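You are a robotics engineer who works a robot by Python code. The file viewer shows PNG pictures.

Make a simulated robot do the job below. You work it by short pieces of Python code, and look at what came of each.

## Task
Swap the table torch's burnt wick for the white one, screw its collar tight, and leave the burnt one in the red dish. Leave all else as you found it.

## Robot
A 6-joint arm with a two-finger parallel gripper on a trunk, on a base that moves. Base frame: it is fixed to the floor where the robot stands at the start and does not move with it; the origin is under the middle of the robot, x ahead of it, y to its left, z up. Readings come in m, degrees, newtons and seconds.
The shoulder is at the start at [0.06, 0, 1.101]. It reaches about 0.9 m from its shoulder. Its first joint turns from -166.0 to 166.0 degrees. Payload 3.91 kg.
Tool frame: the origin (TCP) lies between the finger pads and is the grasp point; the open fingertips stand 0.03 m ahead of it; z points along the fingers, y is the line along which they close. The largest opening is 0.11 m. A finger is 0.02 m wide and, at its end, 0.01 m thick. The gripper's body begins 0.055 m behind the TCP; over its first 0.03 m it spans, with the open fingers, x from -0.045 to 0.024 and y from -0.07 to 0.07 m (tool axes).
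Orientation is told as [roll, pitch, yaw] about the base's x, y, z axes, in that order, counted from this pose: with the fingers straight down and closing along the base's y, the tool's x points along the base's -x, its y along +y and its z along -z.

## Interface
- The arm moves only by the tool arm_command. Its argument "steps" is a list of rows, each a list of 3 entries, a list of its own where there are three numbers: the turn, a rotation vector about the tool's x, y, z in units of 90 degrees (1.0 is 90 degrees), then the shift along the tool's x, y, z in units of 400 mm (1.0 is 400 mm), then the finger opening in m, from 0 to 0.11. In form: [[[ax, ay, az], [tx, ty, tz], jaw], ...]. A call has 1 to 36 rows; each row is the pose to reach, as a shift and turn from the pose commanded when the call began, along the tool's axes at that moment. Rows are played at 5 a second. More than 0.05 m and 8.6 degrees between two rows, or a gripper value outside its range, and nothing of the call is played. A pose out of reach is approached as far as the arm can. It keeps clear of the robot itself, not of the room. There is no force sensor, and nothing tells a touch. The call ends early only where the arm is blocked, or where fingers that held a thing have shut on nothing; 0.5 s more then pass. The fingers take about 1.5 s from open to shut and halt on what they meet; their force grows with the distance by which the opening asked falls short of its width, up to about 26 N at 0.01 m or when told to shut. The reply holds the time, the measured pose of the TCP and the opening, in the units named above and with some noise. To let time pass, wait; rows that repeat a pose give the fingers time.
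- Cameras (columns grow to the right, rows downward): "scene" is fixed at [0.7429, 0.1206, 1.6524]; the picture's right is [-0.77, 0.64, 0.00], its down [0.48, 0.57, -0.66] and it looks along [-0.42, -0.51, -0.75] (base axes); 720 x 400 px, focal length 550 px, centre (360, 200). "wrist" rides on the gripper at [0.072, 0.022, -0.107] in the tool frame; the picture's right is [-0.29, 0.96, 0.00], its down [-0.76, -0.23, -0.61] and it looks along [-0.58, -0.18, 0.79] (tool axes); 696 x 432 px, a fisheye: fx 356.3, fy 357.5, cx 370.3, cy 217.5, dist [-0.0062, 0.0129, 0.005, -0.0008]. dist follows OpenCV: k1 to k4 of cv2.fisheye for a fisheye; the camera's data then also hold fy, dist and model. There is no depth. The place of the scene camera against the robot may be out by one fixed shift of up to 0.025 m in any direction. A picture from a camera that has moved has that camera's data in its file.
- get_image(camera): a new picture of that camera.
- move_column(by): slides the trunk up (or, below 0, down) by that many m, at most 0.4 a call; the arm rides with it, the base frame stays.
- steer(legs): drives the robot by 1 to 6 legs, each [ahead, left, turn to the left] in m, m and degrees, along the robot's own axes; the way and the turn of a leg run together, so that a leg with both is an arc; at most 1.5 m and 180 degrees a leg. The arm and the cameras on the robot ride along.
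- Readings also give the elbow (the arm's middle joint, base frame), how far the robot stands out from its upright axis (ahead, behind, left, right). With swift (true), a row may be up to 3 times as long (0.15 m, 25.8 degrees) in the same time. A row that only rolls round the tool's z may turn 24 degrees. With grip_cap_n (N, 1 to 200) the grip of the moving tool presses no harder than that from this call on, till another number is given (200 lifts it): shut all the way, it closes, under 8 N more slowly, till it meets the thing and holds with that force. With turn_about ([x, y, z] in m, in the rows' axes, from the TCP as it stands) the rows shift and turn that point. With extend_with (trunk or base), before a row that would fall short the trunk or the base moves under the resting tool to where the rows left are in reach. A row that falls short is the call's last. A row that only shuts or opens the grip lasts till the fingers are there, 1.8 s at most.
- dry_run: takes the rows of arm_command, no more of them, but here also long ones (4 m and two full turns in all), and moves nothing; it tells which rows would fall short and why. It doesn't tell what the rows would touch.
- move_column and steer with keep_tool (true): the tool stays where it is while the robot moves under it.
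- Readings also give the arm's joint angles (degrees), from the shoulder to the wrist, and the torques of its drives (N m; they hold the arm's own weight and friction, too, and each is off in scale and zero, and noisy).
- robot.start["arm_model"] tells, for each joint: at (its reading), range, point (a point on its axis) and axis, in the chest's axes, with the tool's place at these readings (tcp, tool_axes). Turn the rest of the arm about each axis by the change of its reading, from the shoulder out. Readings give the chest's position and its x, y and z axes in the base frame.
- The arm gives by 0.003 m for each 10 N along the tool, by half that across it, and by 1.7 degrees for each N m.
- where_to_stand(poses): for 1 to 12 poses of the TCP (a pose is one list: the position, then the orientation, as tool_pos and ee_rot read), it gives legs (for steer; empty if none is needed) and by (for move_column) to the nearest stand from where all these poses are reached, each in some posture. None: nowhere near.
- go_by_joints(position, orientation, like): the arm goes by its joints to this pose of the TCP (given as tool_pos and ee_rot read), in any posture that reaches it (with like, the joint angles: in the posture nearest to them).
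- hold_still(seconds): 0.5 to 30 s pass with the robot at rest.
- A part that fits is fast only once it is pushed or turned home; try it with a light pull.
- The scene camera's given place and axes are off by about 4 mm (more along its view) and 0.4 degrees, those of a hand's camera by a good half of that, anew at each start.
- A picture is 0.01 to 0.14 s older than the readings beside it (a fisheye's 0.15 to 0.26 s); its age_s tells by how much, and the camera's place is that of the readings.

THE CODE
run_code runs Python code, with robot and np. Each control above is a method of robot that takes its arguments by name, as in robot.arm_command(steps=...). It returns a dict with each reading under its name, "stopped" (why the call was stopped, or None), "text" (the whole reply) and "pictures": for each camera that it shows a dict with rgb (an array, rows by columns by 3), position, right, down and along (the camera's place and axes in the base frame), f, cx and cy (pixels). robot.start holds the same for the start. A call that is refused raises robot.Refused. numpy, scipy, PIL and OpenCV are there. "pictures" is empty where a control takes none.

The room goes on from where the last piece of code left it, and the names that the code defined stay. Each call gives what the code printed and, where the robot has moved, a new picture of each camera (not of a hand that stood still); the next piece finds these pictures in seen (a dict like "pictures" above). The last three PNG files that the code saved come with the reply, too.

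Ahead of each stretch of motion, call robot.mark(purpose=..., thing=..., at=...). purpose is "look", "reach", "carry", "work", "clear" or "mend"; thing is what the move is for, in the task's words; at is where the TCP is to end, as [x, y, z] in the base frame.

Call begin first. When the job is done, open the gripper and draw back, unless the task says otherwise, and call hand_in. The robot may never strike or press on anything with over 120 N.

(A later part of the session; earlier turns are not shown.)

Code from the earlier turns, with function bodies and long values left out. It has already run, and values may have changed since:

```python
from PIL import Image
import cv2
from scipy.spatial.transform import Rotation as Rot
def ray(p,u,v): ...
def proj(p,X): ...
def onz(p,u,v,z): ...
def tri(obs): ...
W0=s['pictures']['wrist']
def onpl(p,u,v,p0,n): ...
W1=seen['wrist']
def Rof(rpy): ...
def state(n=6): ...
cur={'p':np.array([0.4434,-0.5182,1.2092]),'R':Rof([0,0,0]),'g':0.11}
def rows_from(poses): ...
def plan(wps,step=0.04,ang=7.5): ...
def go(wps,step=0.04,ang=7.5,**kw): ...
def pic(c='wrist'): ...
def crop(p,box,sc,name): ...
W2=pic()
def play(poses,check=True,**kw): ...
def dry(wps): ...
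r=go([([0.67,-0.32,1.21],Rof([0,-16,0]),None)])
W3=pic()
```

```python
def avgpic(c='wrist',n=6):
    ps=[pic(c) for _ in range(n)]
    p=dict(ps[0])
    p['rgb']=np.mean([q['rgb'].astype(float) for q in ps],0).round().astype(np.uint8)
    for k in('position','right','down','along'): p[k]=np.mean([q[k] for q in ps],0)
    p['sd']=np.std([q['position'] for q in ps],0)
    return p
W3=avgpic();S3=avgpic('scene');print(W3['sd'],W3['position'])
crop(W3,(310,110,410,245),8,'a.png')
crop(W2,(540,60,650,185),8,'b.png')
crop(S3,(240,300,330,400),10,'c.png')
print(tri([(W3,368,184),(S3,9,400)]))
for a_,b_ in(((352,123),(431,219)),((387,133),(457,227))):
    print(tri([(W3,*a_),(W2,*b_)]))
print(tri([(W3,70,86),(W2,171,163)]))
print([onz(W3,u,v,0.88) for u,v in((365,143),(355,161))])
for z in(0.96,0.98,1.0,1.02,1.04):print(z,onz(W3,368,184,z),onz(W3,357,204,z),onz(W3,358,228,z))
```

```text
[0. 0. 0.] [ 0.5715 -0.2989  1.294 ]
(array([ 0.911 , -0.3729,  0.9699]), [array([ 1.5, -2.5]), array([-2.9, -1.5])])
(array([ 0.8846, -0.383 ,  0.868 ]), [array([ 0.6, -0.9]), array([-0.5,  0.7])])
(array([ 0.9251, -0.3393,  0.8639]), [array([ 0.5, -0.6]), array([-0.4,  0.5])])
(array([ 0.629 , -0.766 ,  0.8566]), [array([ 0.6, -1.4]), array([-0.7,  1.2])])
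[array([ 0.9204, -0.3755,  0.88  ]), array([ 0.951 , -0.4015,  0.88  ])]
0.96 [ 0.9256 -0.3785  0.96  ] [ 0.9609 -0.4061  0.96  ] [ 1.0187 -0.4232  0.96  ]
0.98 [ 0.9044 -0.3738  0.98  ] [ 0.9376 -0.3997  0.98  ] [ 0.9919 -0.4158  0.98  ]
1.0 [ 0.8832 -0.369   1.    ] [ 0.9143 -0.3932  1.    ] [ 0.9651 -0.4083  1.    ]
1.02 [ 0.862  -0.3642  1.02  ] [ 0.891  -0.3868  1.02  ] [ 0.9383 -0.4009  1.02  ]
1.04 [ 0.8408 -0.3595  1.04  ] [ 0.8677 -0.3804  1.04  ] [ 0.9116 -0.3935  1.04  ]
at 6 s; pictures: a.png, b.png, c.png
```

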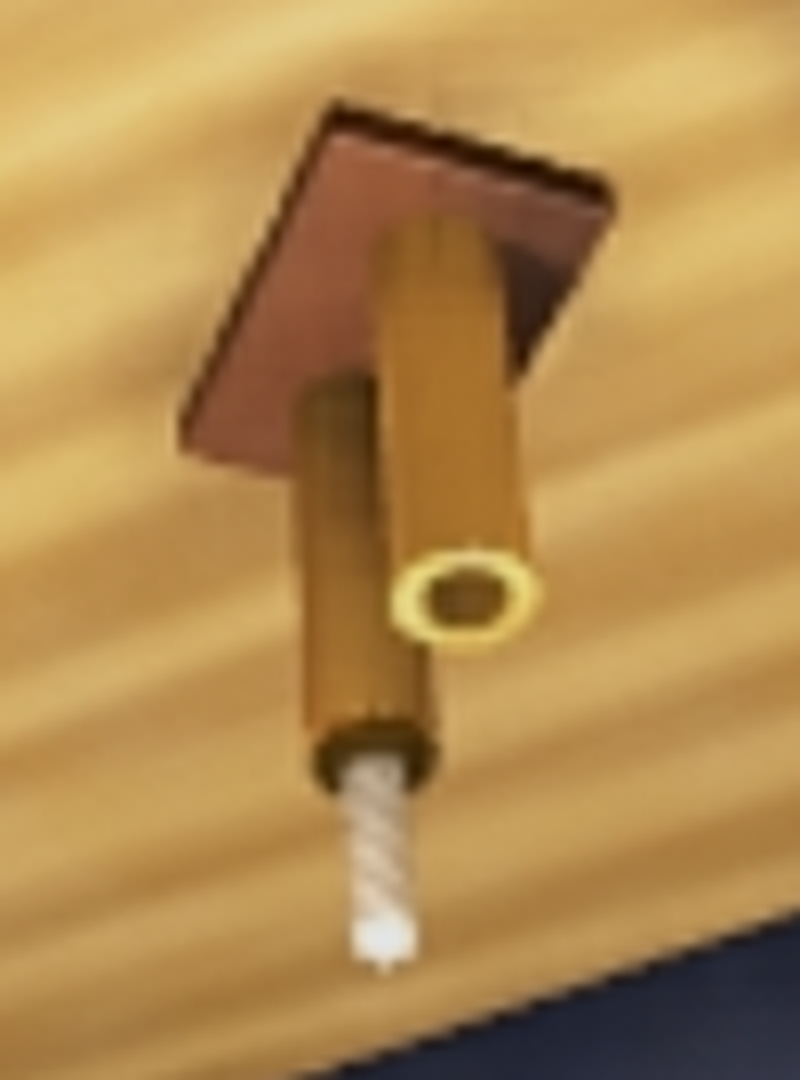

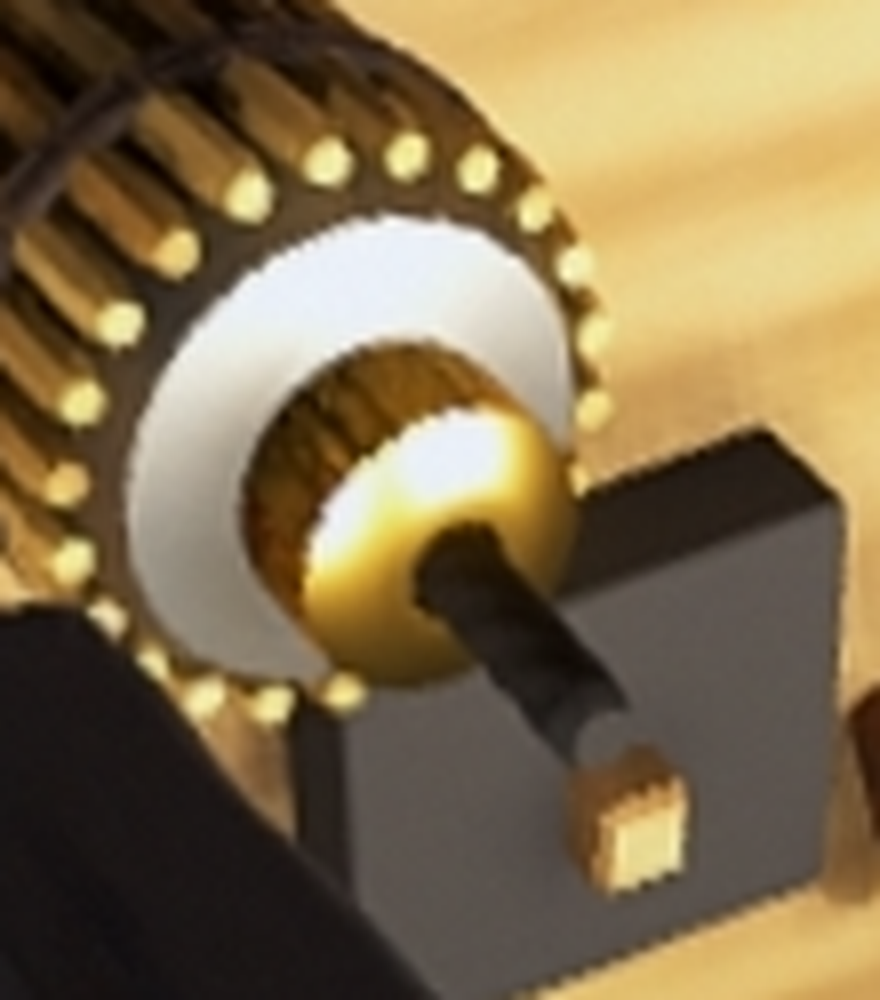

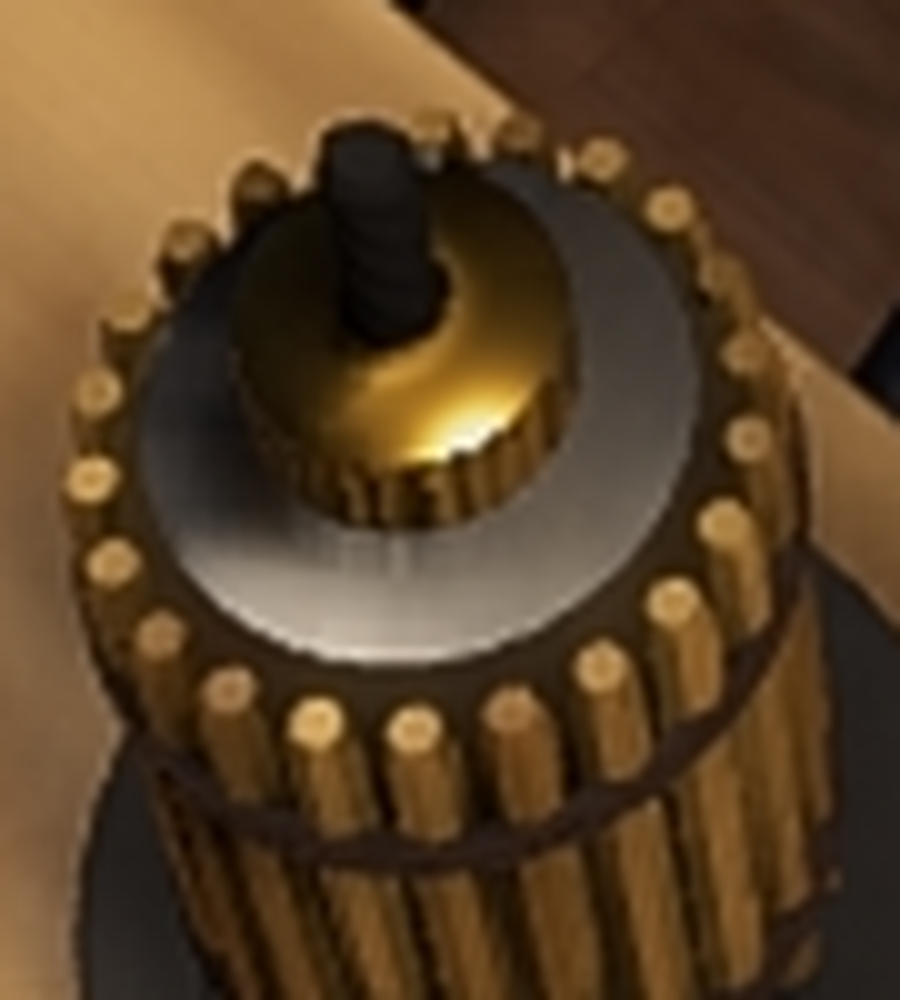

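```python
robot.mark(purpose="reach",thing="torch collar",at=[0.619,-0.203,1.165])
r=go([([0.619,-0.203,1.165],Rof([0,0,-60]),0.08)],ang=8.3)
W4=avgpic();S4=avgpic('scene');crop(W4,(0,0,696,432),2,'a.png')
```

```text
t 7.9 stopped None pos [0.618, -0.2033, 1.1643] cmd [ 0.619 -0.203  1.165] rot [-0.1, 0.0, -59.9] w 0.08
  q [-8.7, 2.9, 0.0, 98.6, -0.1, 78.6, 68.6] tau [0.38, -6.68, 0.23, -7.18, -0.03, 0.09, -0.03] chest [0.2503, -0.2508, 1.1009]
at 8 s; pictures: scene, wrist, a.png
```

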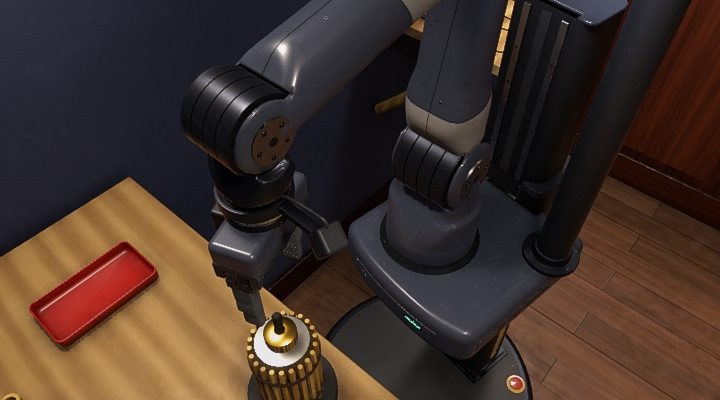

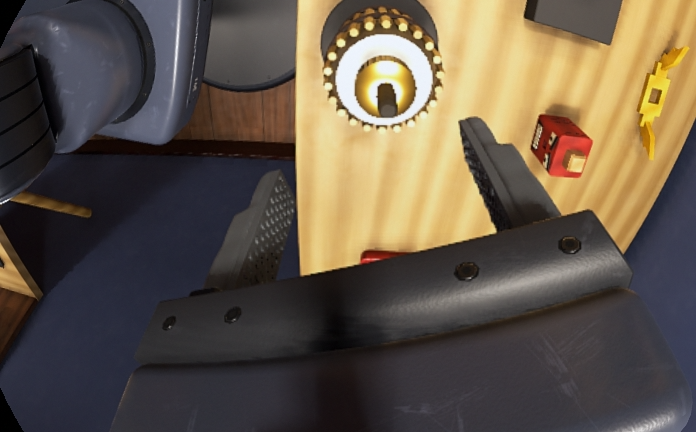

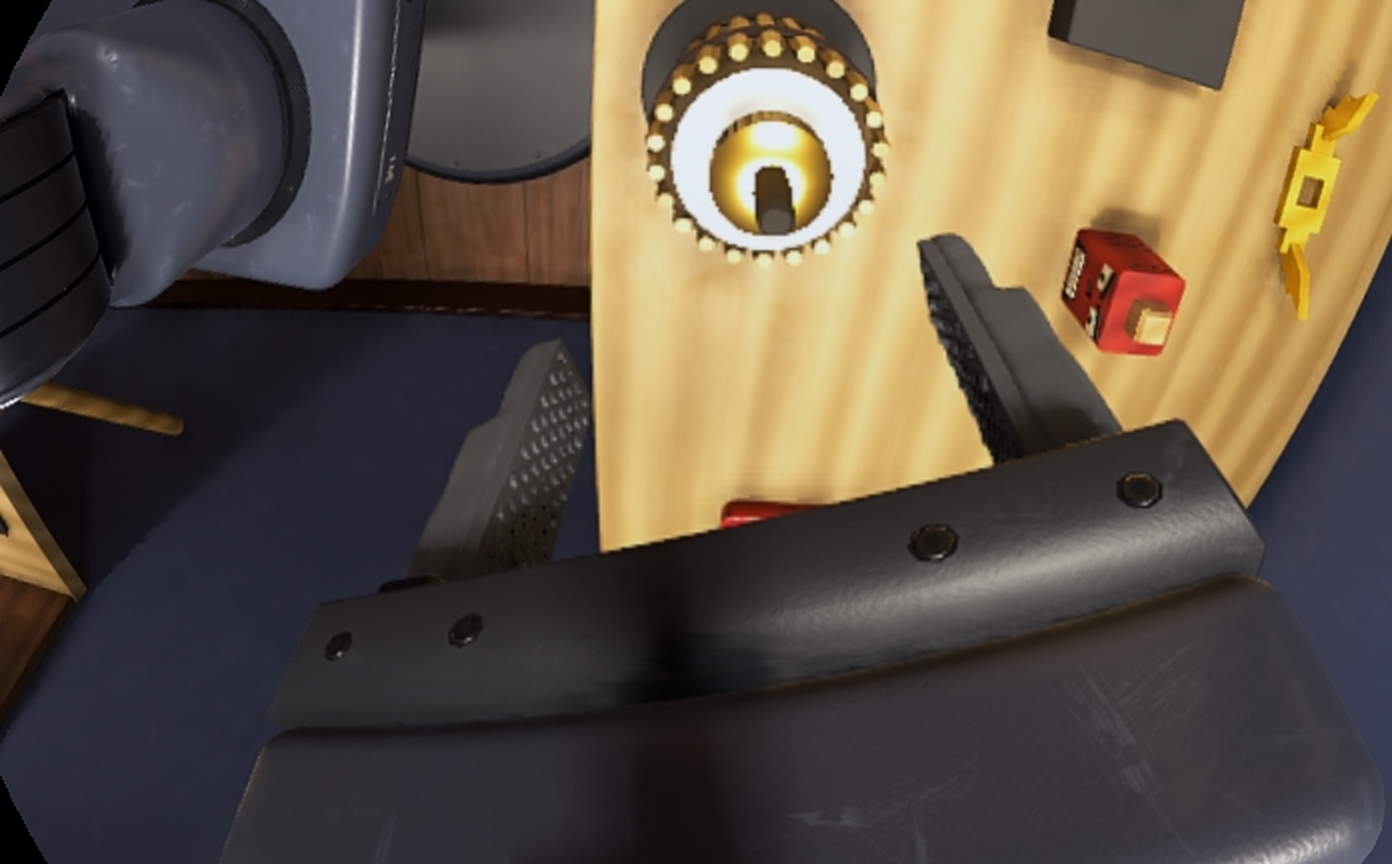

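```python
print(tri([(W1,682,184),(W2,597.5,131),(W4,385.5,91)]))
print(tri([(W2,616,152),(W4,387.5,109)]))
robot.mark(purpose="reach",thing="torch collar",at=[0.619,-0.203,1.115])
r=go([([0.619,-0.203,1.115],Rof([0,0,-155]),0.066)],ang=8.3)
W5=avgpic();S5=avgpic('scene');crop(W5,(280,20,480,220),5,'a.png');crop(W4,(310,0,460,150),6,'b.png')
```

```text
(array([ 0.6269, -0.1958,  1.0516]), [array([-0.8,  2.2]), array([ 0.8, -2.3]), array([-0.7, -0.4])])
(array([ 0.628 , -0.1962,  1.0866]), [array([ 0.5, -1.1]), array([1.3, 1.5])])
t 10.8 stopped None pos [0.6191, -0.2039, 1.1144] cmd [ 0.619 -0.203  1.115] rot [-0.1, 0.2, -155.0] w 0.065
  q [-8.6, 5.8, 0.0, 104.8, 0.3, 69.2, 163.5] tau [0.52, -8.03, 0.36, -6.57, -0.05, 0.03, -0.04] chest [0.2504, -0.2508, 1.1009]
at 11 s; pictures: scene, wrist, a.png, b.png
```

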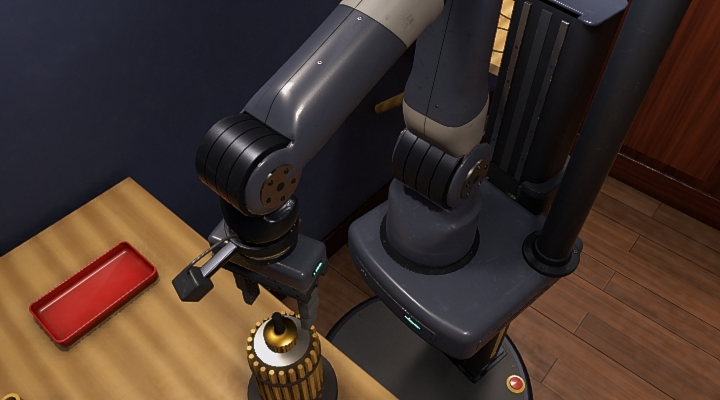

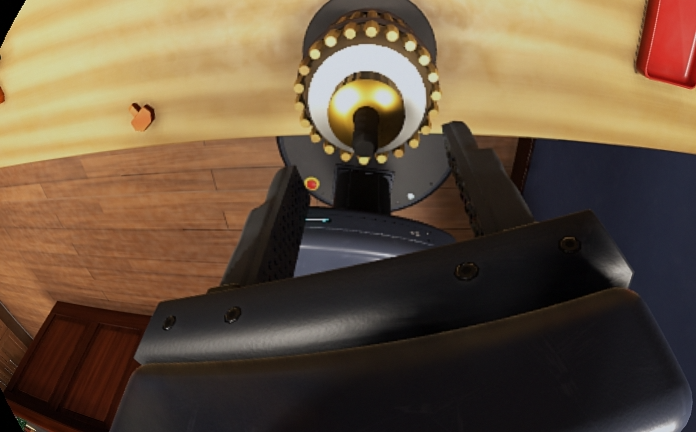

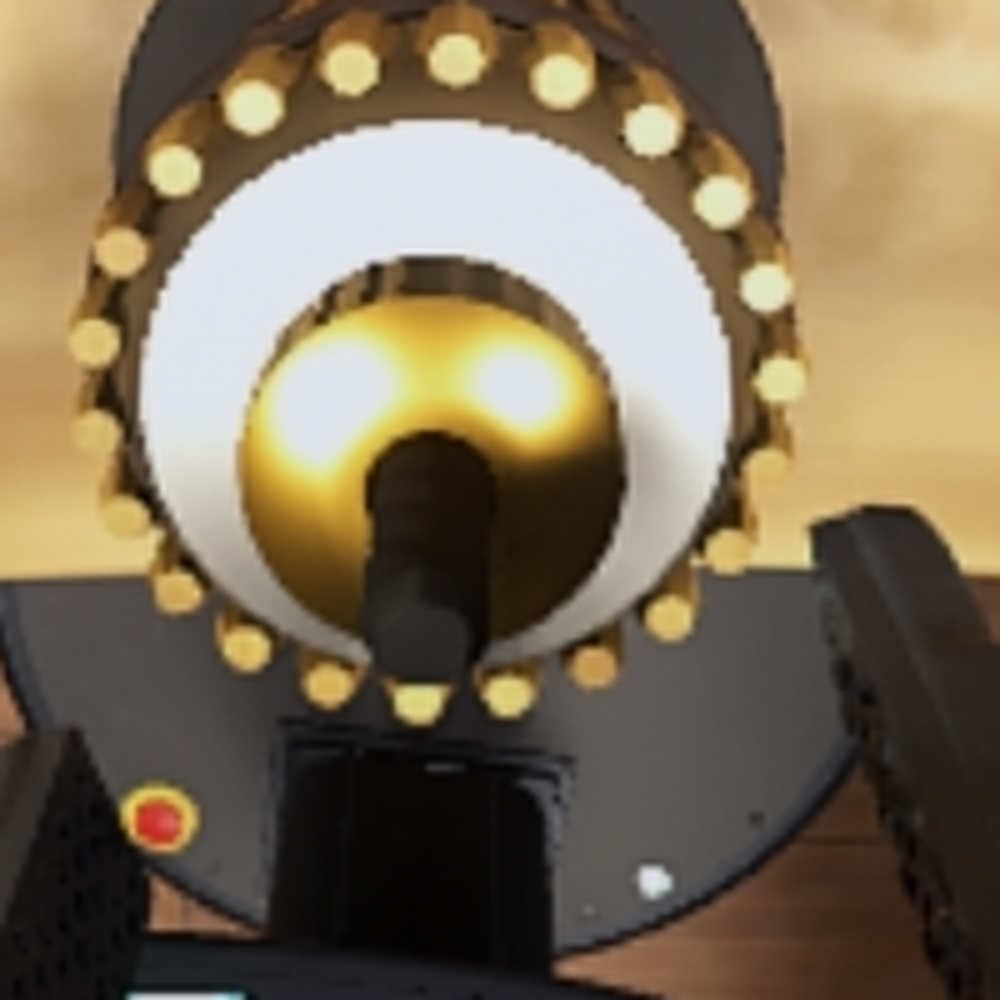

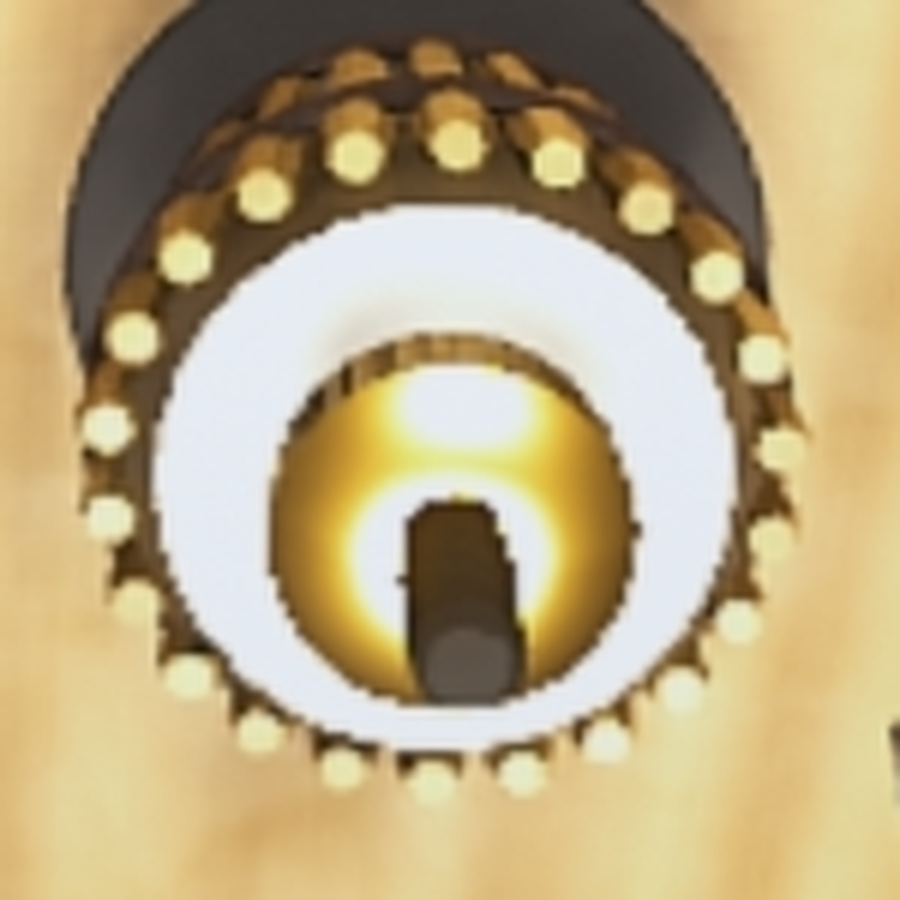

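```python
from scipy.optimize import least_squares
def cp(pts,off,sc): return np.array(pts,float)/sc+np.array(off)
T={}
T['W5']=(W5,cp([(456,60),(561,79),(653,128),(721,201),(766,287),(779,379),(765,470),(728,551),(668,618),(593,665),(508,694),(419,702),(329,686),(246,649),(176,591),(124,517),(96,433),(94,342),(121,251),(174,170),(253,107),(350,68)],(280,20),5))
T['W4']=(W4,cp([(458,145),(558,161),(647,208),(716,275),(762,358),(781,449),(772,538),(737,621),(681,690),(607,742),(522,773),(432,782),(343,768),(259,732),(188,676),(136,603),(109,518),(107,427),(133,337),(185,258),(263,195),(356,156)],(310,0),6))
T['W2']=(W2,cp([(594,408),(594,333),(575,265),(536,208),(478,170),(407,156),(328,163),(249,197),(176,253),(119,324),(81,403),(66,484),(73,561),(103,620),(205,697),(271,704),(344,692)],(540,60),8))
T['W1']=(W1,cp([(802,503),(790,470),(764,447),(729,440),(687,447),(645,468),(603,503),(567,547),(540,597),(523,648),(520,694),(527,735),(546,764),(573,781),(608,783),(647,772)],(556,70),6))
TS=cp([(517,133),(603,158),(669,208),(720,272),(745,352),(748,438),(722,523),(673,602),(600,665),(510,708),(413,729),(317,722),(229,689),(160,634),(112,562),(91,480),(97,393),(128,312),(187,243),(258,182)],(240,300),10)
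def adj(p,*ds):
    q=dict(p);M=np.array([p['right'],p['down'],p['along']]).T
    U,_,Vt=np.linalg.svd(M);M=U@Vt
    pos=np.array(p['position'],float)
    for d in ds:
        pos=pos+M@d[:3];M=M@Rot.from_rotvec(d[3:6]).as_matrix()
    q['position']=pos;q['right'],q['down'],q['along']=M.T
    return q
def ring(c,r,ph,n=22):
    a=ph+np.arange(n)*2*np.pi/n
    return np.array(c)+np.stack([r*np.cos(a),r*np.sin(a),0*a],1)
for k,(p,uv) in T.items():
    X=np.array([onz(p,u,v,1.025) for u,v in uv])
    f=least_squares(lambda x:np.hypot(X[:,0]-x[0],X[:,1]-x[1])-x[2],[.62,-.2,.04]).x
    a=np.arctan2(X[:,1]-f[1],X[:,0]-f[0]);print(k,f,np.degrees(np.angle(np.mean(np.exp(22j*a)))/22))
X=np.array([onz(S3,u,v,1.025) for u,v in TS]);f=least_squares(lambda x:np.hypot(X[:,0]-x[0],X[:,1]-x[1])-x[2],[.62,-.2,.04]).x
a=np.arctan2(X[:,1]-f[1],X[:,0]-f[0]);print('S',f,np.degrees(np.angle(np.mean(np.exp(22j*a)))/22))
crop(W5,(255,150,325,230),12,'a.png');crop(W5,(425,110,495,190),12,'b.png');crop(W3,(215,165,285,245),12,'c.png')
```

```text
W5 [ 0.6281 -0.2016  0.0398] 4.663941530315224
W4 [ 0.6272 -0.1955  0.0397] 3.7552529214555195
W2 [ 0.6269 -0.1991  0.0402] 5.195903858533514
W1 [ 0.6246 -0.1983  0.0406] 4.971820719766792
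S [ 0.6116 -0.1882  0.0407] 5.129889001493857
at 11 s; pictures: a.png, b.png, c.png
```

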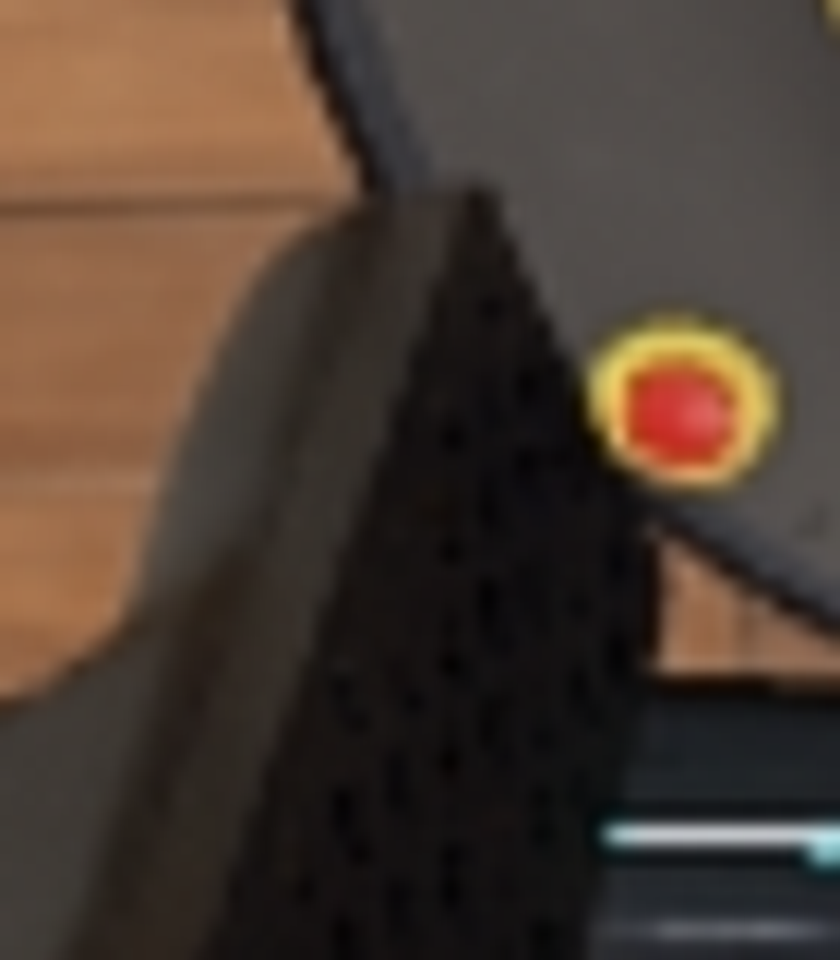

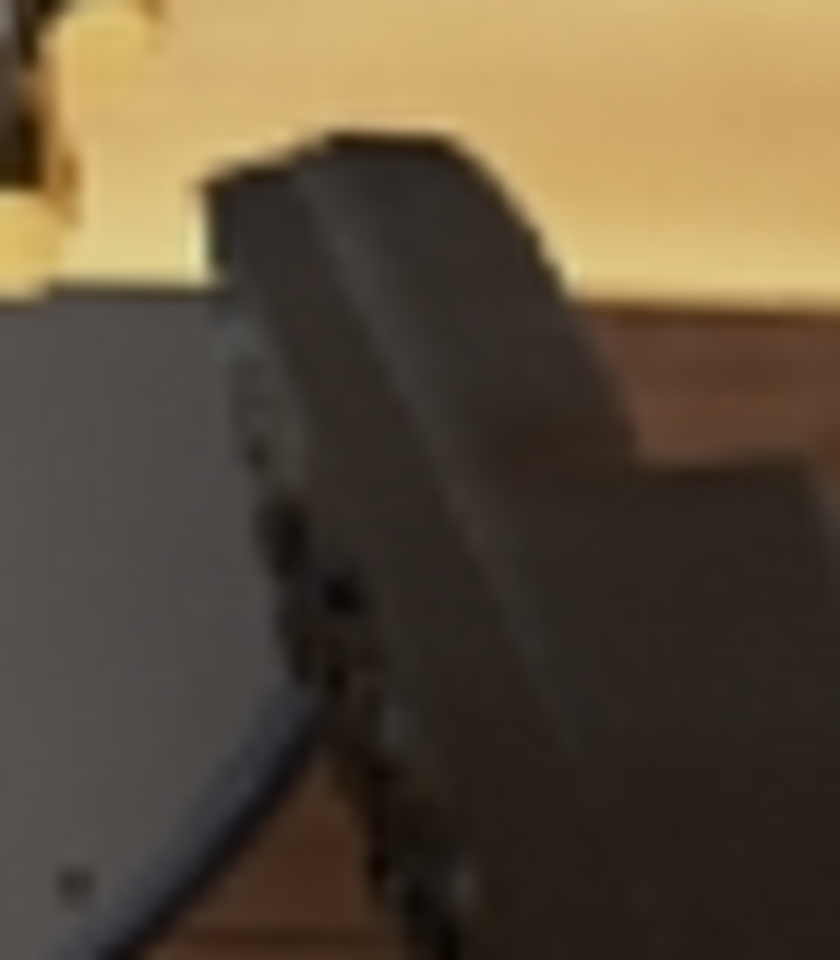

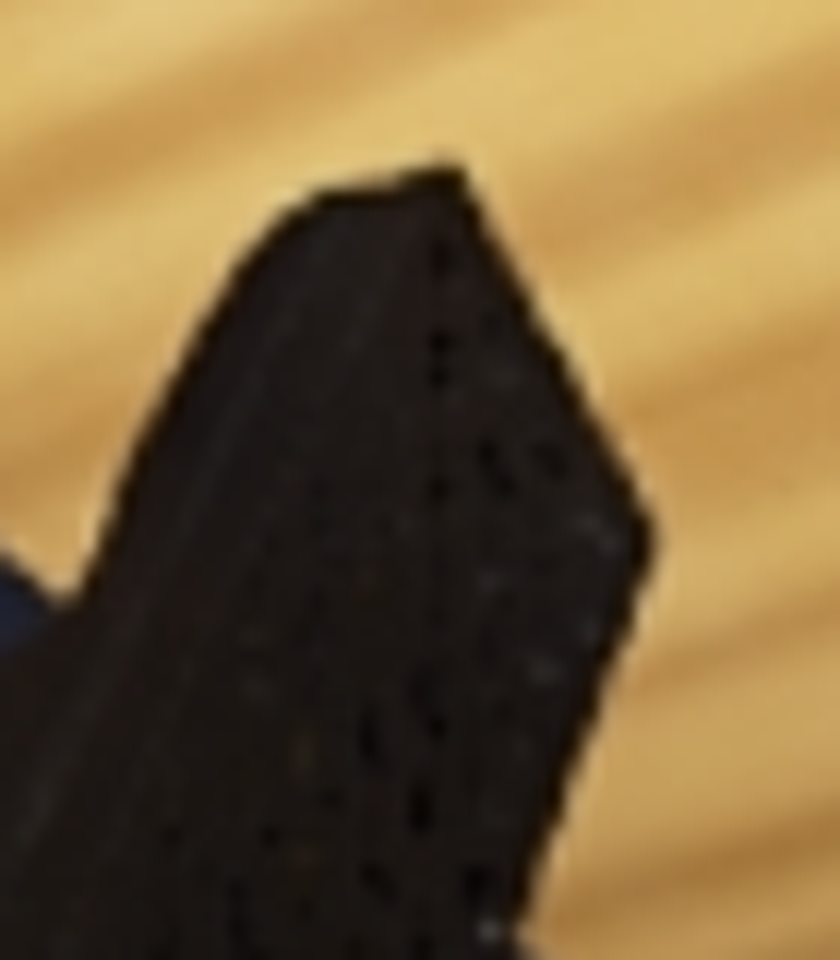

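```python
def intool(p,pos,rpy):
    R=Rof(rpy);q=dict(p);q['position']=R.T@(np.array(p['position'])-pos)
    for k in('right','down','along'):q[k]=R.T@np.array(p[k])
    return q
L=[intool(W0,[0.1928,-0.267,1.2082],[0,-0.1,0]),intool(W1,[0.4434,-0.5182,1.2092],[0,-0.1,0]),intool(W2,[0.5111,-0.393,1.21],[-0.2,-7.4,-0.1]),intool(W3,[0.6681,-0.3203,1.2098],[0,-15.8,-0.1]),intool(W4,[0.618,-0.2033,1.1643],[-0.1,0,-59.9]),intool(W5,[0.6191,-0.2039,1.1144],[-0.1,0.2,-155])]
for q in L:print(q['position'],q['right'],q['along'])
CT=dict(L[0])
for k in('position','right','down','along'):CT[k]=np.mean([q[k] for q in L],0)
FO=[((1,-.0325),(295.8,165.2)),((-1,-.0325),(310.4,199.2)),((1,.0325),(441.7,125.0)),((1,-.055),(253.3,178.6)),((-1,-.055),(269.8,209.3)),((1,.055),(491.5,113.5)),((-1,.055),(496.5,149))]
for (sx,y),uv in FO: print(proj(CT,[sx*.01,y,.03])[0]-uv)
def bundle(T,usef=True,base=('W1',)):
    keys=list(T);idx={}
    for k in keys:
        p,uv=T[k];X=np.array([onz(p,u,v,1.025) for u,v in uv])
        f=least_squares(lambda x:np.hypot(X[:,0]-x[0],X[:,1]-x[1])-.04,[.62,-.2]).x
        a=np.arctan2(X[:,1]-f[1],X[:,0]-f[0]);idx[k]=np.round((a-np.radians(4.6))/(2*np.pi/22)).astype(int)%22
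    def res(x):
        P=ring(x[:3],x[3],x[4]);d=x[5:11];o=[d[:3]/.0025,d[3:]/np.radians(.25)]
        for i,k in enumerate(keys):
            e=x[13+6*i:19+6*i];p,uv=T[k]
            o+=[(proj(adj(p,d,e),P[idx[k]])-uv).ravel()/.4,e[:3]/.0004,e[3:]/np.radians(.1)]
        o+=[[(x[11]-.01)/.0007,(x[12]-.03)/.0007]]
        if usef:
            c=adj(CT,d)
            for (sx,y),uv in FO:o.append((proj(c,[sx*x[11],y,x[12]])[0]-uv)/.8)
        return np.concatenate(o)
    x0=np.r_[.627,-.199,1.025,.04,np.radians(4.6),np.zeros(6),.01,.03,np.zeros(6*len(keys))]
    f=least_squares(res,x0,x_scale=1e-3);sd=np.sqrt(np.diag(np.linalg.inv(f.jac.T@f.jac)))
    print('cost',2*f.cost,len(f.fun),'ring',f.x[:4],np.degrees(f.x[4]),'sd',sd[:4],'mount',f.x[5:8],np.degrees(f.x[8:11]),f.x[11:13])
    for i,k in enumerate(keys):print('  ',k,f.x[13+6*i:16+6*i],np.degrees(f.x[16+6*i:19+6*i]))
    return f.x
xa=bundle(T,False);xb=bundle(T,True)
```

```text
[ 0.0709  0.0228 -0.1073] [-0.2903  0.957   0.0023] [-0.5791 -0.1776  0.7957]
[ 0.0713  0.0217 -0.1076] [-0.2905  0.9569  0.002 ] [-0.5796 -0.1776  0.7953]
[ 0.07    0.0212 -0.1056] [-0.29    0.9571  0.0002] [-0.5814 -0.1764  0.7942]
[ 0.0701  0.0212 -0.1073] [-0.2909  0.9568 -0.0005] [-0.5821 -0.1764  0.7937]
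[ 0.0695  0.0227 -0.1069] [-0.29    0.957   0.0009] [-0.5823 -0.1773  0.7934]
[ 0.0716  0.0233 -0.1074] [-0.291   0.9568  0.0014] [-0.582  -0.1782  0.7934]
[-3.6544 -3.5617]
[-1.3928 -1.8493]
[-4.7019 -3.3817]
[-4.1511 -3.2475]
[-2.3053 -0.5128]
[-3.1657 -3.8313]
[-2.4307  1.7299]
cost 97.73196429835491 186 ring [ 0.6261 -0.1989  1.0229  0.0406] 4.695383967944984 sd [0.0005 0.0005 0.0025 0.0002] mount [-0.002   0.0024 -0.0017] [ 0.1387 -0.0408 -0.3004] [0.01 0.03]
   W5 [-0.0003 -0.0003  0.0001] [ 0.025  -0.0939  0.1093]
   W4 [ 0.0001  0.0007 -0.0001] [-0.2088  0.2376 -0.3105]
   W2 [ 0.0001 -0.0005 -0.0004] [0.2256 0.0068 0.0729]
   W1 [-0.      0.0001  0.0003] [-0.0195 -0.157   0.0802]
cost 122.12048536768285 200 ring [ 0.627  -0.1988  1.0198  0.0407] 4.343500783265308 sd [0.0004 0.0004 0.001  0.0001] mount [-0.0008 -0.0003  0.0002] [ 0.1283 -0.2336 -0.0184] [0.0091 0.0298]
   W5 [-0.0007 -0.0002  0.0001] [ 0.0262 -0.1882  0.0703]
   W4 [0.0001 0.001  0.0002] [-0.3133  0.2429 -0.2989]
   W2 [ 0.     -0.0005 -0.0004] [ 0.2231 -0.0354  0.0561]
   W1 [-0.      0.      0.0003] [ 0.0101 -0.145   0.0551]
at 11 s; pictures: none, as the robot has not moved
```

```python
W5b=avgpic();print(W5b['position']-W5['position'],W5b['right']-W5['right'],W5b['age_s'],W5['age_s'],W5b['sd'])
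def shift(a,b,box):
    x0,y0,x1,y1=box
    g=lambda p:cv2.cvtColor(p['rgb'],cv2.COLOR_RGB2GRAY)[y0:y1,x0:x1].astype(np.float32)
    M=np.eye(2,3,dtype=np.float32);cc,M=cv2.findTransformECC(g(a),g(b),M,cv2.MOTION_TRANSLATION,(3,100,1e-6),None,1)
    return M[:,2],cc
print(shift(W5,W5b,(295,20,440,120)),shift(W5,W5b,(110,90,170,140)),shift(W5,W5b,(620,30,690,100)))
MNT=xb[5:11].copy();AX=np.array([0.6268,-0.1988])
V={k:adj(T[k][0],MNT,xb[13+6*i:19+6*i]) for i,k in enumerate(T)}
def circ(c,z,r,n=90):
    a=np.linspace(0,2*np.pi,n);return np.stack([c[0]+r*np.cos(a),c[1]+r*np.sin(a),0*a+z],1)
from PIL import ImageDraw
def over(p,box,sc,curves,name):
    im=Image.fromarray(p['rgb']).crop(box);im=im.resize((im.width*sc,im.height*sc),Image.LANCZOS);d=ImageDraw.Draw(im)
    cols=['red','lime','cyan','magenta','blue','orange','white']
    for i,C in enumerate(curves):
        for u,v in (proj(p,C)-box[:2])*sc:d.ellipse([u-1.3,v-1.3,u+1.3,v+1.3],fill=cols[i%7])
    im.save(name)
def fitc(obs,x0,c=None):
    def res(x):
        cc=c if c is not None else x[2:4];o=[]
        for p,uv in obs:
            for u,v in uv:
                X=onz(p,u,v,x[0]);o.append(np.hypot(X[0]-cc[0],X[1]-cc[1])-x[1])
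        return np.array(o)*1000
    f=least_squares(res,x0,x_scale=1e-3);return f.x,np.round(np.std(f.fun),2)
c5=lambda q:cp(q,(280,20),5);c2=lambda q:cp(q,(540,60),8);c1=lambda q:cp(q,(556,70),6);c4=lambda q:cp(q,(310,0),6)
print('white',fitc([(V['W5'],c5([(440,119),(140,400),(732,400),(230,205),(650,215),(230,590),(640,590)])),(V['W2'],c2([(400,214),(128,520),(200,330),(560,320),(200,650)])),(V['W1'],c1([(740,479),(558,680),(620,550)]))],[1.02,.03],xb[:2]))
print('collar bottom',fitc([(V['W5'],c5([(436,254),(330,287),(545,293)])),(V['W2'],c2([(400,340),(240,510),(290,395)])),(V['W1'],c1([(730,557),(625,680),(660,597)]))],[1.03,.02],xb[:2]))
print('collar top edge',fitc([(V['W5'],c5([(436,296),(241,475),(627,475),(300,608),(560,615)])),(V['W2'],c2([(470,407),(303,590),(360,460),(580,500),(400,687)])),(V['W1'],c1([(780,600),(675,725),(715,640),(715,775)]))],[1.05,.02],xb[:2]))
print('hole',fitc([(V['W5'],c5([(432,430),(365,492),(497,492)])),(V['W2'],c2([(470,520),(415,580),(432,540)])),(V['W1'],c1([(765,677),(733,715)]))],[1.05,.006],xb[:2]))
print('wick top',tri([(V['W5'],*c5([(420,638)])[0]),(V['W4'],*c4([(470,665)])[0]),(V['W2'],*c2([(608,738)])[0])]))
print('base',fitc([(V['W2'],[(525,14.5),(482,58),(495,28)]),(V['W1'],c1([(320,65),(88,320),(160,150),(150,480)]))],[.87,.06],xb[:2]))
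```

```text
[0. 0. 0.] [0. 0. 0.] 0.25 0.25 [0. 0. 0.]
(array([-0.0006,  0.0004], dtype=float32), 0.9999648158609623) (array([0.0004, 0.0028], dtype=float32), 0.9998433622896469) (array([-0.0012,  0.0018], dtype=float32), 0.9999142061967002)
white (array([1.0245, 0.0339]), np.float64(0.54))
collar bottom (array([1.0297, 0.0201]), np.float64(0.3))
collar top edge (array([1.0469, 0.0202]), np.float64(0.55))
hole (array([1.0508, 0.0067]), np.float64(0.42))
wick top (array([ 0.6273, -0.1985,  1.0852]), [array([-0.2, -0. ]), array([-0.2, -0.1]), array([-0.1,  0.2])])
base (array([0.8594, 0.0635]), np.float64(0.56))
at 11 s; pictures: none, as the robot has not moved
```

```python
def settle(n=2):
    P=[];Q=[];Ws=[];G=[];TQ=[]
    for i in range(n):
        r=robot.hold_still(seconds=0.5);P.append(r['tool_pos']);Q.append(r['ee_rot']);G.append(r['gripper_width']);TQ.append(r['joint torques']);Ws.append(avgpic(n=3))
    p=dict(Ws[-1]);p['rgb']=np.mean([q['rgb'].astype(float) for q in Ws],0).round().astype(np.uint8)
    for k in('position','right','down','along'): p[k]=np.mean([q[k] for q in Ws],0)
    p['tp']=np.mean(P,0);p['tR']=Rot.from_matrix(np.array([Rof(q) for q in Q])).mean().as_matrix();p['w']=np.mean(G);p['tau']=np.mean(TQ,0)
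    print('settled',P,Q,G,'tau',p['tau'],'cam',[np.round(q['position'],4).tolist() for q in Ws])
    return p
W5b=settle(2)
print(shift(W5,W5b,(295,20,440,120)),shift(W5,W5b,(110,90,170,140)),shift(W5,W5b,(620,30,690,100)),W5b['position']-W5['position'],W5b['along']-W5['along'])
```

```text
settled [[0.6191, -0.2039, 1.1145], [0.6191, -0.2039, 1.1145]] [[-0.1, 0.2, -154.9], [-0.1, 0.2, -154.9]] [0.065, 0.065] tau [ 0.475 -7.605  0.29  -6.56  -0.04   0.03  -0.015] cam [[0.6928, -0.1933, 1.2229], [0.6928, -0.1932, 1.2229]]
(array([-0.0521,  0.1194], dtype=float32), 0.9941802761260682) (array([0.9639, 1.7788], dtype=float32), 0.9944229064375321) (array([ 0.493 , -1.6858], dtype=float32), 0.9938304504274003) [-0.0008  0.0019  0.0009] [ 0.001  -0.0012 -0.0006]
at 12 s; pictures: scene, wrist
```

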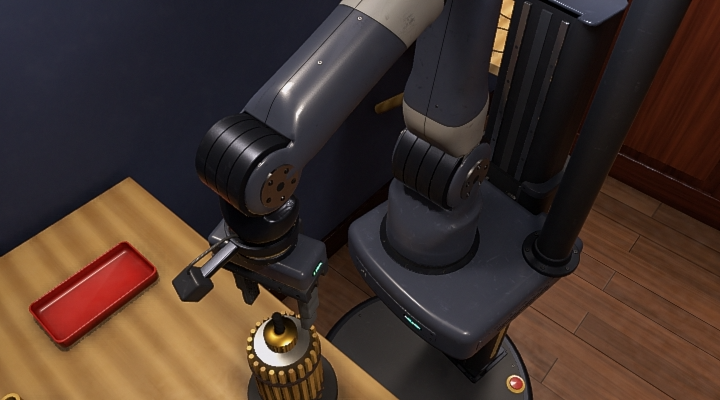

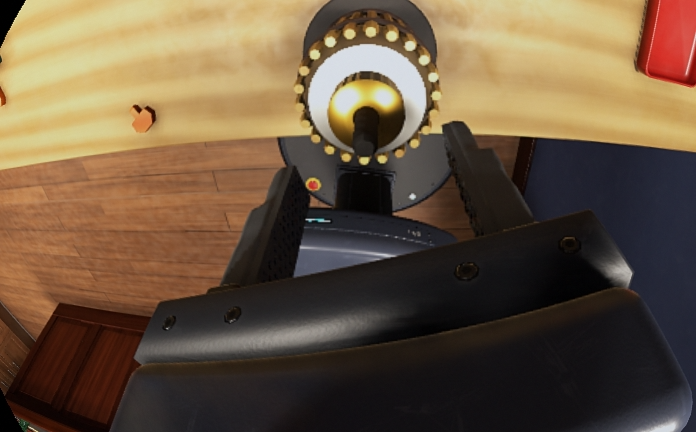

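```python
def fromtool(p,pos,R,C=None):
    C=C or CT;q=dict(p);q['position']=np.array(pos)+R@C['position']
    for k in('right','down','along'):q[k]=R@C[k]
    return q
def track(a,b,uv,win=11):
    g=lambda p:cv2.cvtColor(p['rgb'],cv2.COLOR_RGB2GRAY)
    q,st,e=cv2.calcOpticalFlowPyrLK(g(a),g(b),(np.array(uv)-.5).astype(np.float32).reshape(-1,1,2),None,winSize=(win,win),maxLevel=1)
    return q.reshape(-1,2).astype(float)+.5
T2={'W5':(fromtool(W5b,W5b['tp'],W5b['tR']),track(W5,W5b,T['W5'][1])),
    'W4':(fromtool(W4,[0.618,-0.2033,1.1643],Rof([-0.1,0,-59.4])),T['W4'][1]),
    'W2':(fromtool(W2,[0.5111,-0.393,1.21],Rof([-0.2,-7.4,-0.1])),T['W2'][1]),
    'W1':(fromtool(W1,[0.4434,-0.5182,1.2092],Rof([0,-0.1,0])),T['W1'][1])}
xa=bundle(T2,False);xb=bundle(T2,True)
for x in(xa,xb):print('axis in tool',W5b['tR'].T@(x[:3]-W5b['tp']))
```

```text
cost 83.47537105368166 186 ring [ 0.6248 -0.1981  1.0231  0.0406] 5.355684784680249 sd [0.0005 0.0005 0.0025 0.0002] mount [-0.0022  0.0021 -0.0017] [ 0.0444  0.0339 -0.5467] [0.01 0.03]
   W5 [-0.0003 -0.0002  0.    ] [ 0.0147 -0.1549  0.1947]
   W4 [ 0.0002  0.0007 -0.    ] [-0.2232  0.239  -0.2671]
   W2 [ 0.0001 -0.0005 -0.0003] [ 0.2055  0.0233 -0.025 ]
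   W1 [0.     0.     0.0002] [ 0.01   -0.102   0.0099]
cost 115.19006279587308 200 ring [ 0.6259 -0.198   1.0202  0.0406] 4.888832566434617 sd [0.0004 0.0004 0.001  0.0001] mount [-0.0008 -0.0005  0.0001] [ 0.069  -0.1992 -0.1584] [0.0091 0.0298]
   W5 [-0.0008 -0.0002 -0.0001] [ 0.0193 -0.2582  0.1523]
   W4 [0.0002 0.0011 0.0002] [-0.3504  0.2449 -0.2538]
   W2 [-0.     -0.0006 -0.0002] [ 0.2072 -0.0234 -0.0522]
   W1 [ 0.     -0.0001  0.0002] [ 0.0605 -0.0753 -0.0398]
axis in tool [ 0.0073 -0.0027  0.0914]
axis in tool [ 0.0083 -0.0023  0.0944]
at 12 s; pictures: none, as the robot has not moved
```

```python
MNT=xb[5:11].copy();CC=adj(CT,MNT)
robot.mark(purpose="reach",thing="torch collar",at=[0.626,-0.1987,1.0635])
r=go([([0.626,-0.1987,1.09],None,0.058),([0.626,-0.1987,1.0635],None,0.052)],step=0.02)
W6=settle(1);S6=avgpic('scene')
def tcam(p):
    q=dict(CC);q['rgb']=p['rgb'];return q
def wcam(p): return fromtool(p,p['tp'],p['tR'],CC)
over(tcam(W6),(280,40,480,260),5,[circ((0,0),W6['tp'][2]-1.0297,.02),circ((0,0),W6['tp'][2]-1.0469,.02),circ((0,0),W6['tp'][2]-1.0852,.005),circ((0,0),W6['tp'][2]-1.0205,.0406)],'a.png')
crop(S6,(220,270,350,400),7,'b.png')
```

```text
t 13.1 stopped None pos [0.6264, -0.1985, 1.0636] cmd [ 0.626  -0.1987  1.0635] rot [-0.2, -0.1, -154.9] w 0.0522
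  q [-9.2, 11.7, 0.0, 108.5, 0.2, 59.8, 164.0] tau [0.23, -9.27, 0.34, -5.56, 0.0, -0.08, 0.05] chest [0.2501, -0.2503, 1.1022]
settled [[0.626, -0.1982, 1.0634]] [[-0.2, -0.1, -154.9]] [0.0522] tau [ 0.54 -9.05  0.26 -5.96 -0.04  0.04 -0.01] cam [[0.701, -0.1883, 1.1705]]
at 14 s; pictures: scene, wrist, a.png, b.png
```

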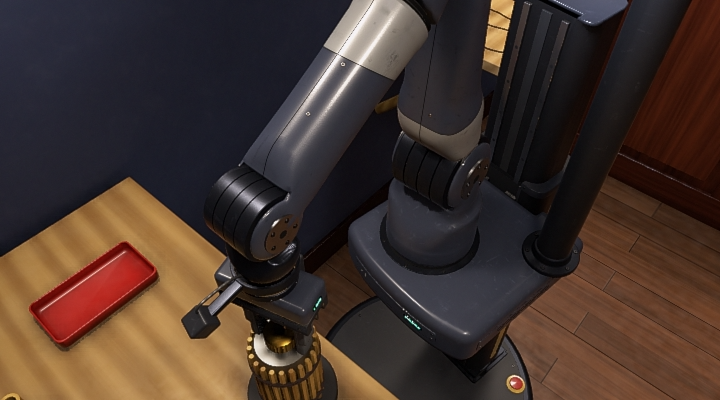

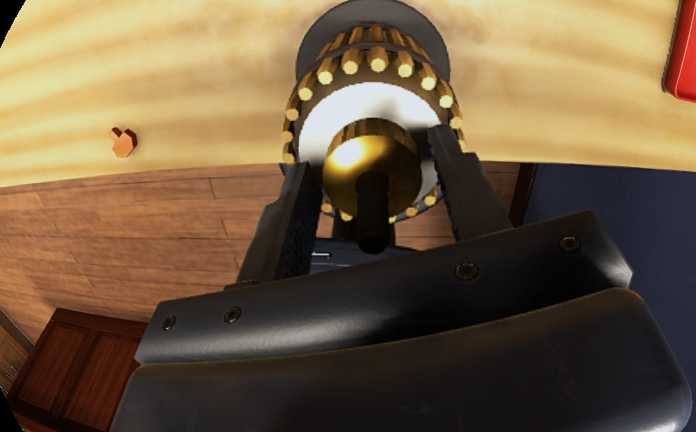

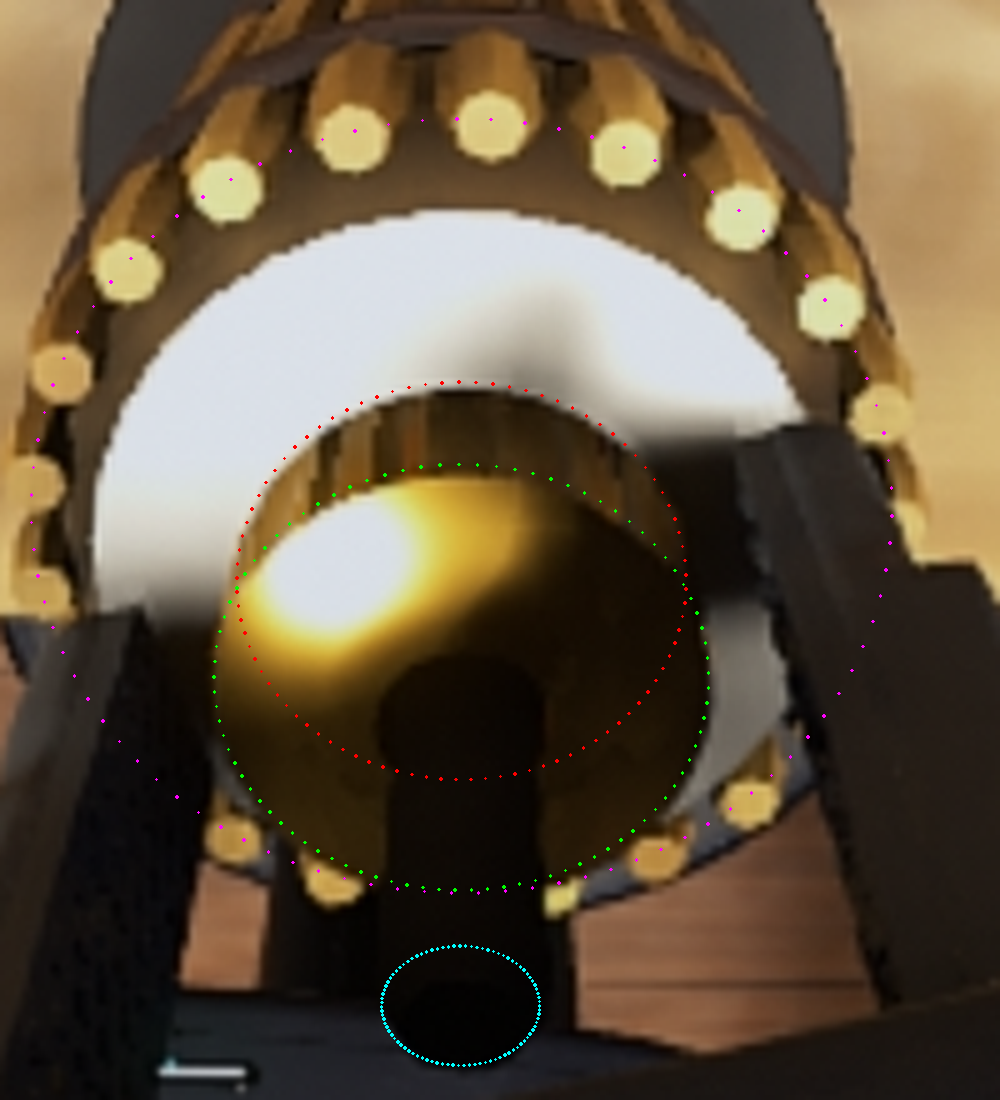

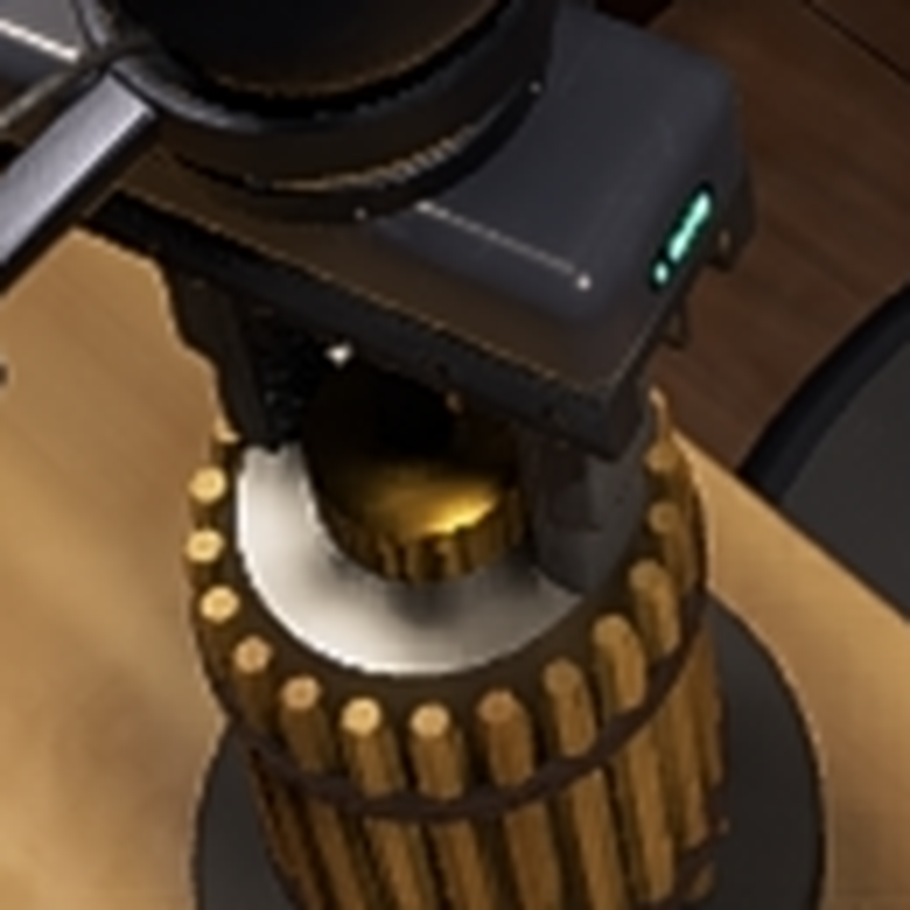

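```python
from scipy.ndimage import map_coordinates,gaussian_filter
from scipy.optimize import minimize
RING=dict(c=np.array([0.6256,-0.1986,1.0203]),r=0.0406,ph=np.radians(4.9))
def fitring(p,name=None,x0=None):
    g=gaussian_filter(p['rgb'][...,1].astype(float),0.6);c=wcam(p)
    a=np.linspace(0,2*np.pi,16,endpoint=False);U=np.stack([np.cos(a),np.sin(a),0*a],1)
    P0=ring(RING['c'],RING['r'],RING['ph']);Pt=(P0-RING['c'])@p['tR']
    ok=(Pt[:,0]>0.018)|((Pt[:,0]<-0.025)&(np.abs(Pt[:,1]+0.008)<0.022)&(np.abs(Pt[:,1]+0.012)>0.011))
    if p['tp'][2]>1.11: ok[:]=True
    def sc(x):
        P=ring(RING['c']+np.array([x[0],x[1],x[3]])*1e-3,RING['r'],RING['ph']+np.radians(x[2]))[ok];t=0
        for rr,w in((.0021,1),(.0031,-1)):
            uv=proj(c,(P[:,None]+rr*U).reshape(-1,3))-.5
            t+=w*map_coordinates(g,[uv[:,1],uv[:,0]],order=1).mean()
        return -t
    best=min(((sc([i,j,k,0]),i,j,k) for i in(-2,0,2) for j in(-2,0,2) for k in np.arange(-8,8.1,2)))
    x=np.array([*best[1:],0.])
    f=minimize(sc,x,method='Nelder-Mead',options=dict(initial_simplex=np.vstack([x,x+np.eye(4)*.8]),xatol=.01,fatol=.001))
    C=RING['c']+np.array([f.x[0],f.x[1],f.x[3]])*1e-3
    print('ring',C,'dphase',round(f.x[2],2),'score',round(-f.fun,1),'in tool',p['tR'].T@(C-p['tp']))
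    if name: over(c,(270,30,480,260),5,[ring(C,RING['r'],RING['ph']+np.radians(f.x[2]))[ok]],name)
    return C
fitring(W6)
P=np.array([0.6257,-0.1988,1.0635])
robot.mark(purpose="work",thing="torch collar",at=P.tolist())
r=play([(P,Rof([0,0,-155]),0.052),(P,Rof([0,0,-155]),0.0),(P,Rof([0,0,-150]),0.0),(P,Rof([0,0,-143]),0.0),(P,Rof([0,0,-135]),0.0)])
W7=settle(1);S7=avgpic('scene');fitring(W7,'a.png');crop(S7,(220,270,350,400),7,'b.png')
```

```text
ring [ 0.6255 -0.1984  1.0217] dphase 0.34 score 72.4 in tool [-0.0004  0.0001  0.0417]
t 15.1 stopped None pos [0.6246, -0.2, 1.0626] cmd [ 0.6257 -0.1988  1.0635] rot [-0.1, -0.1, -135.1] w 0.0398
  q [-9.2, 11.8, 0.0, 108.5, 0.1, 59.8, 144.2] tau [-0.08, -8.27, 0.25, -6.42, 0.34, -0.16, 0.03] chest [0.2499, -0.2506, 1.1022]
settled [[0.6246, -0.2, 1.0626]] [[-0.1, -0.1, -135.0]] [0.0398] tau [-0.04 -8.55  0.35 -6.28  0.54 -0.22 -0.09] cam [[0.6935, -0.1658, 1.169]]
ring [ 0.624  -0.1998  1.0206] dphase 0.34 score 65.0 in tool [-0.0002 -0.0005  0.042 ]
at 16 s; pictures: scene, wrist, a.png, b.png
```

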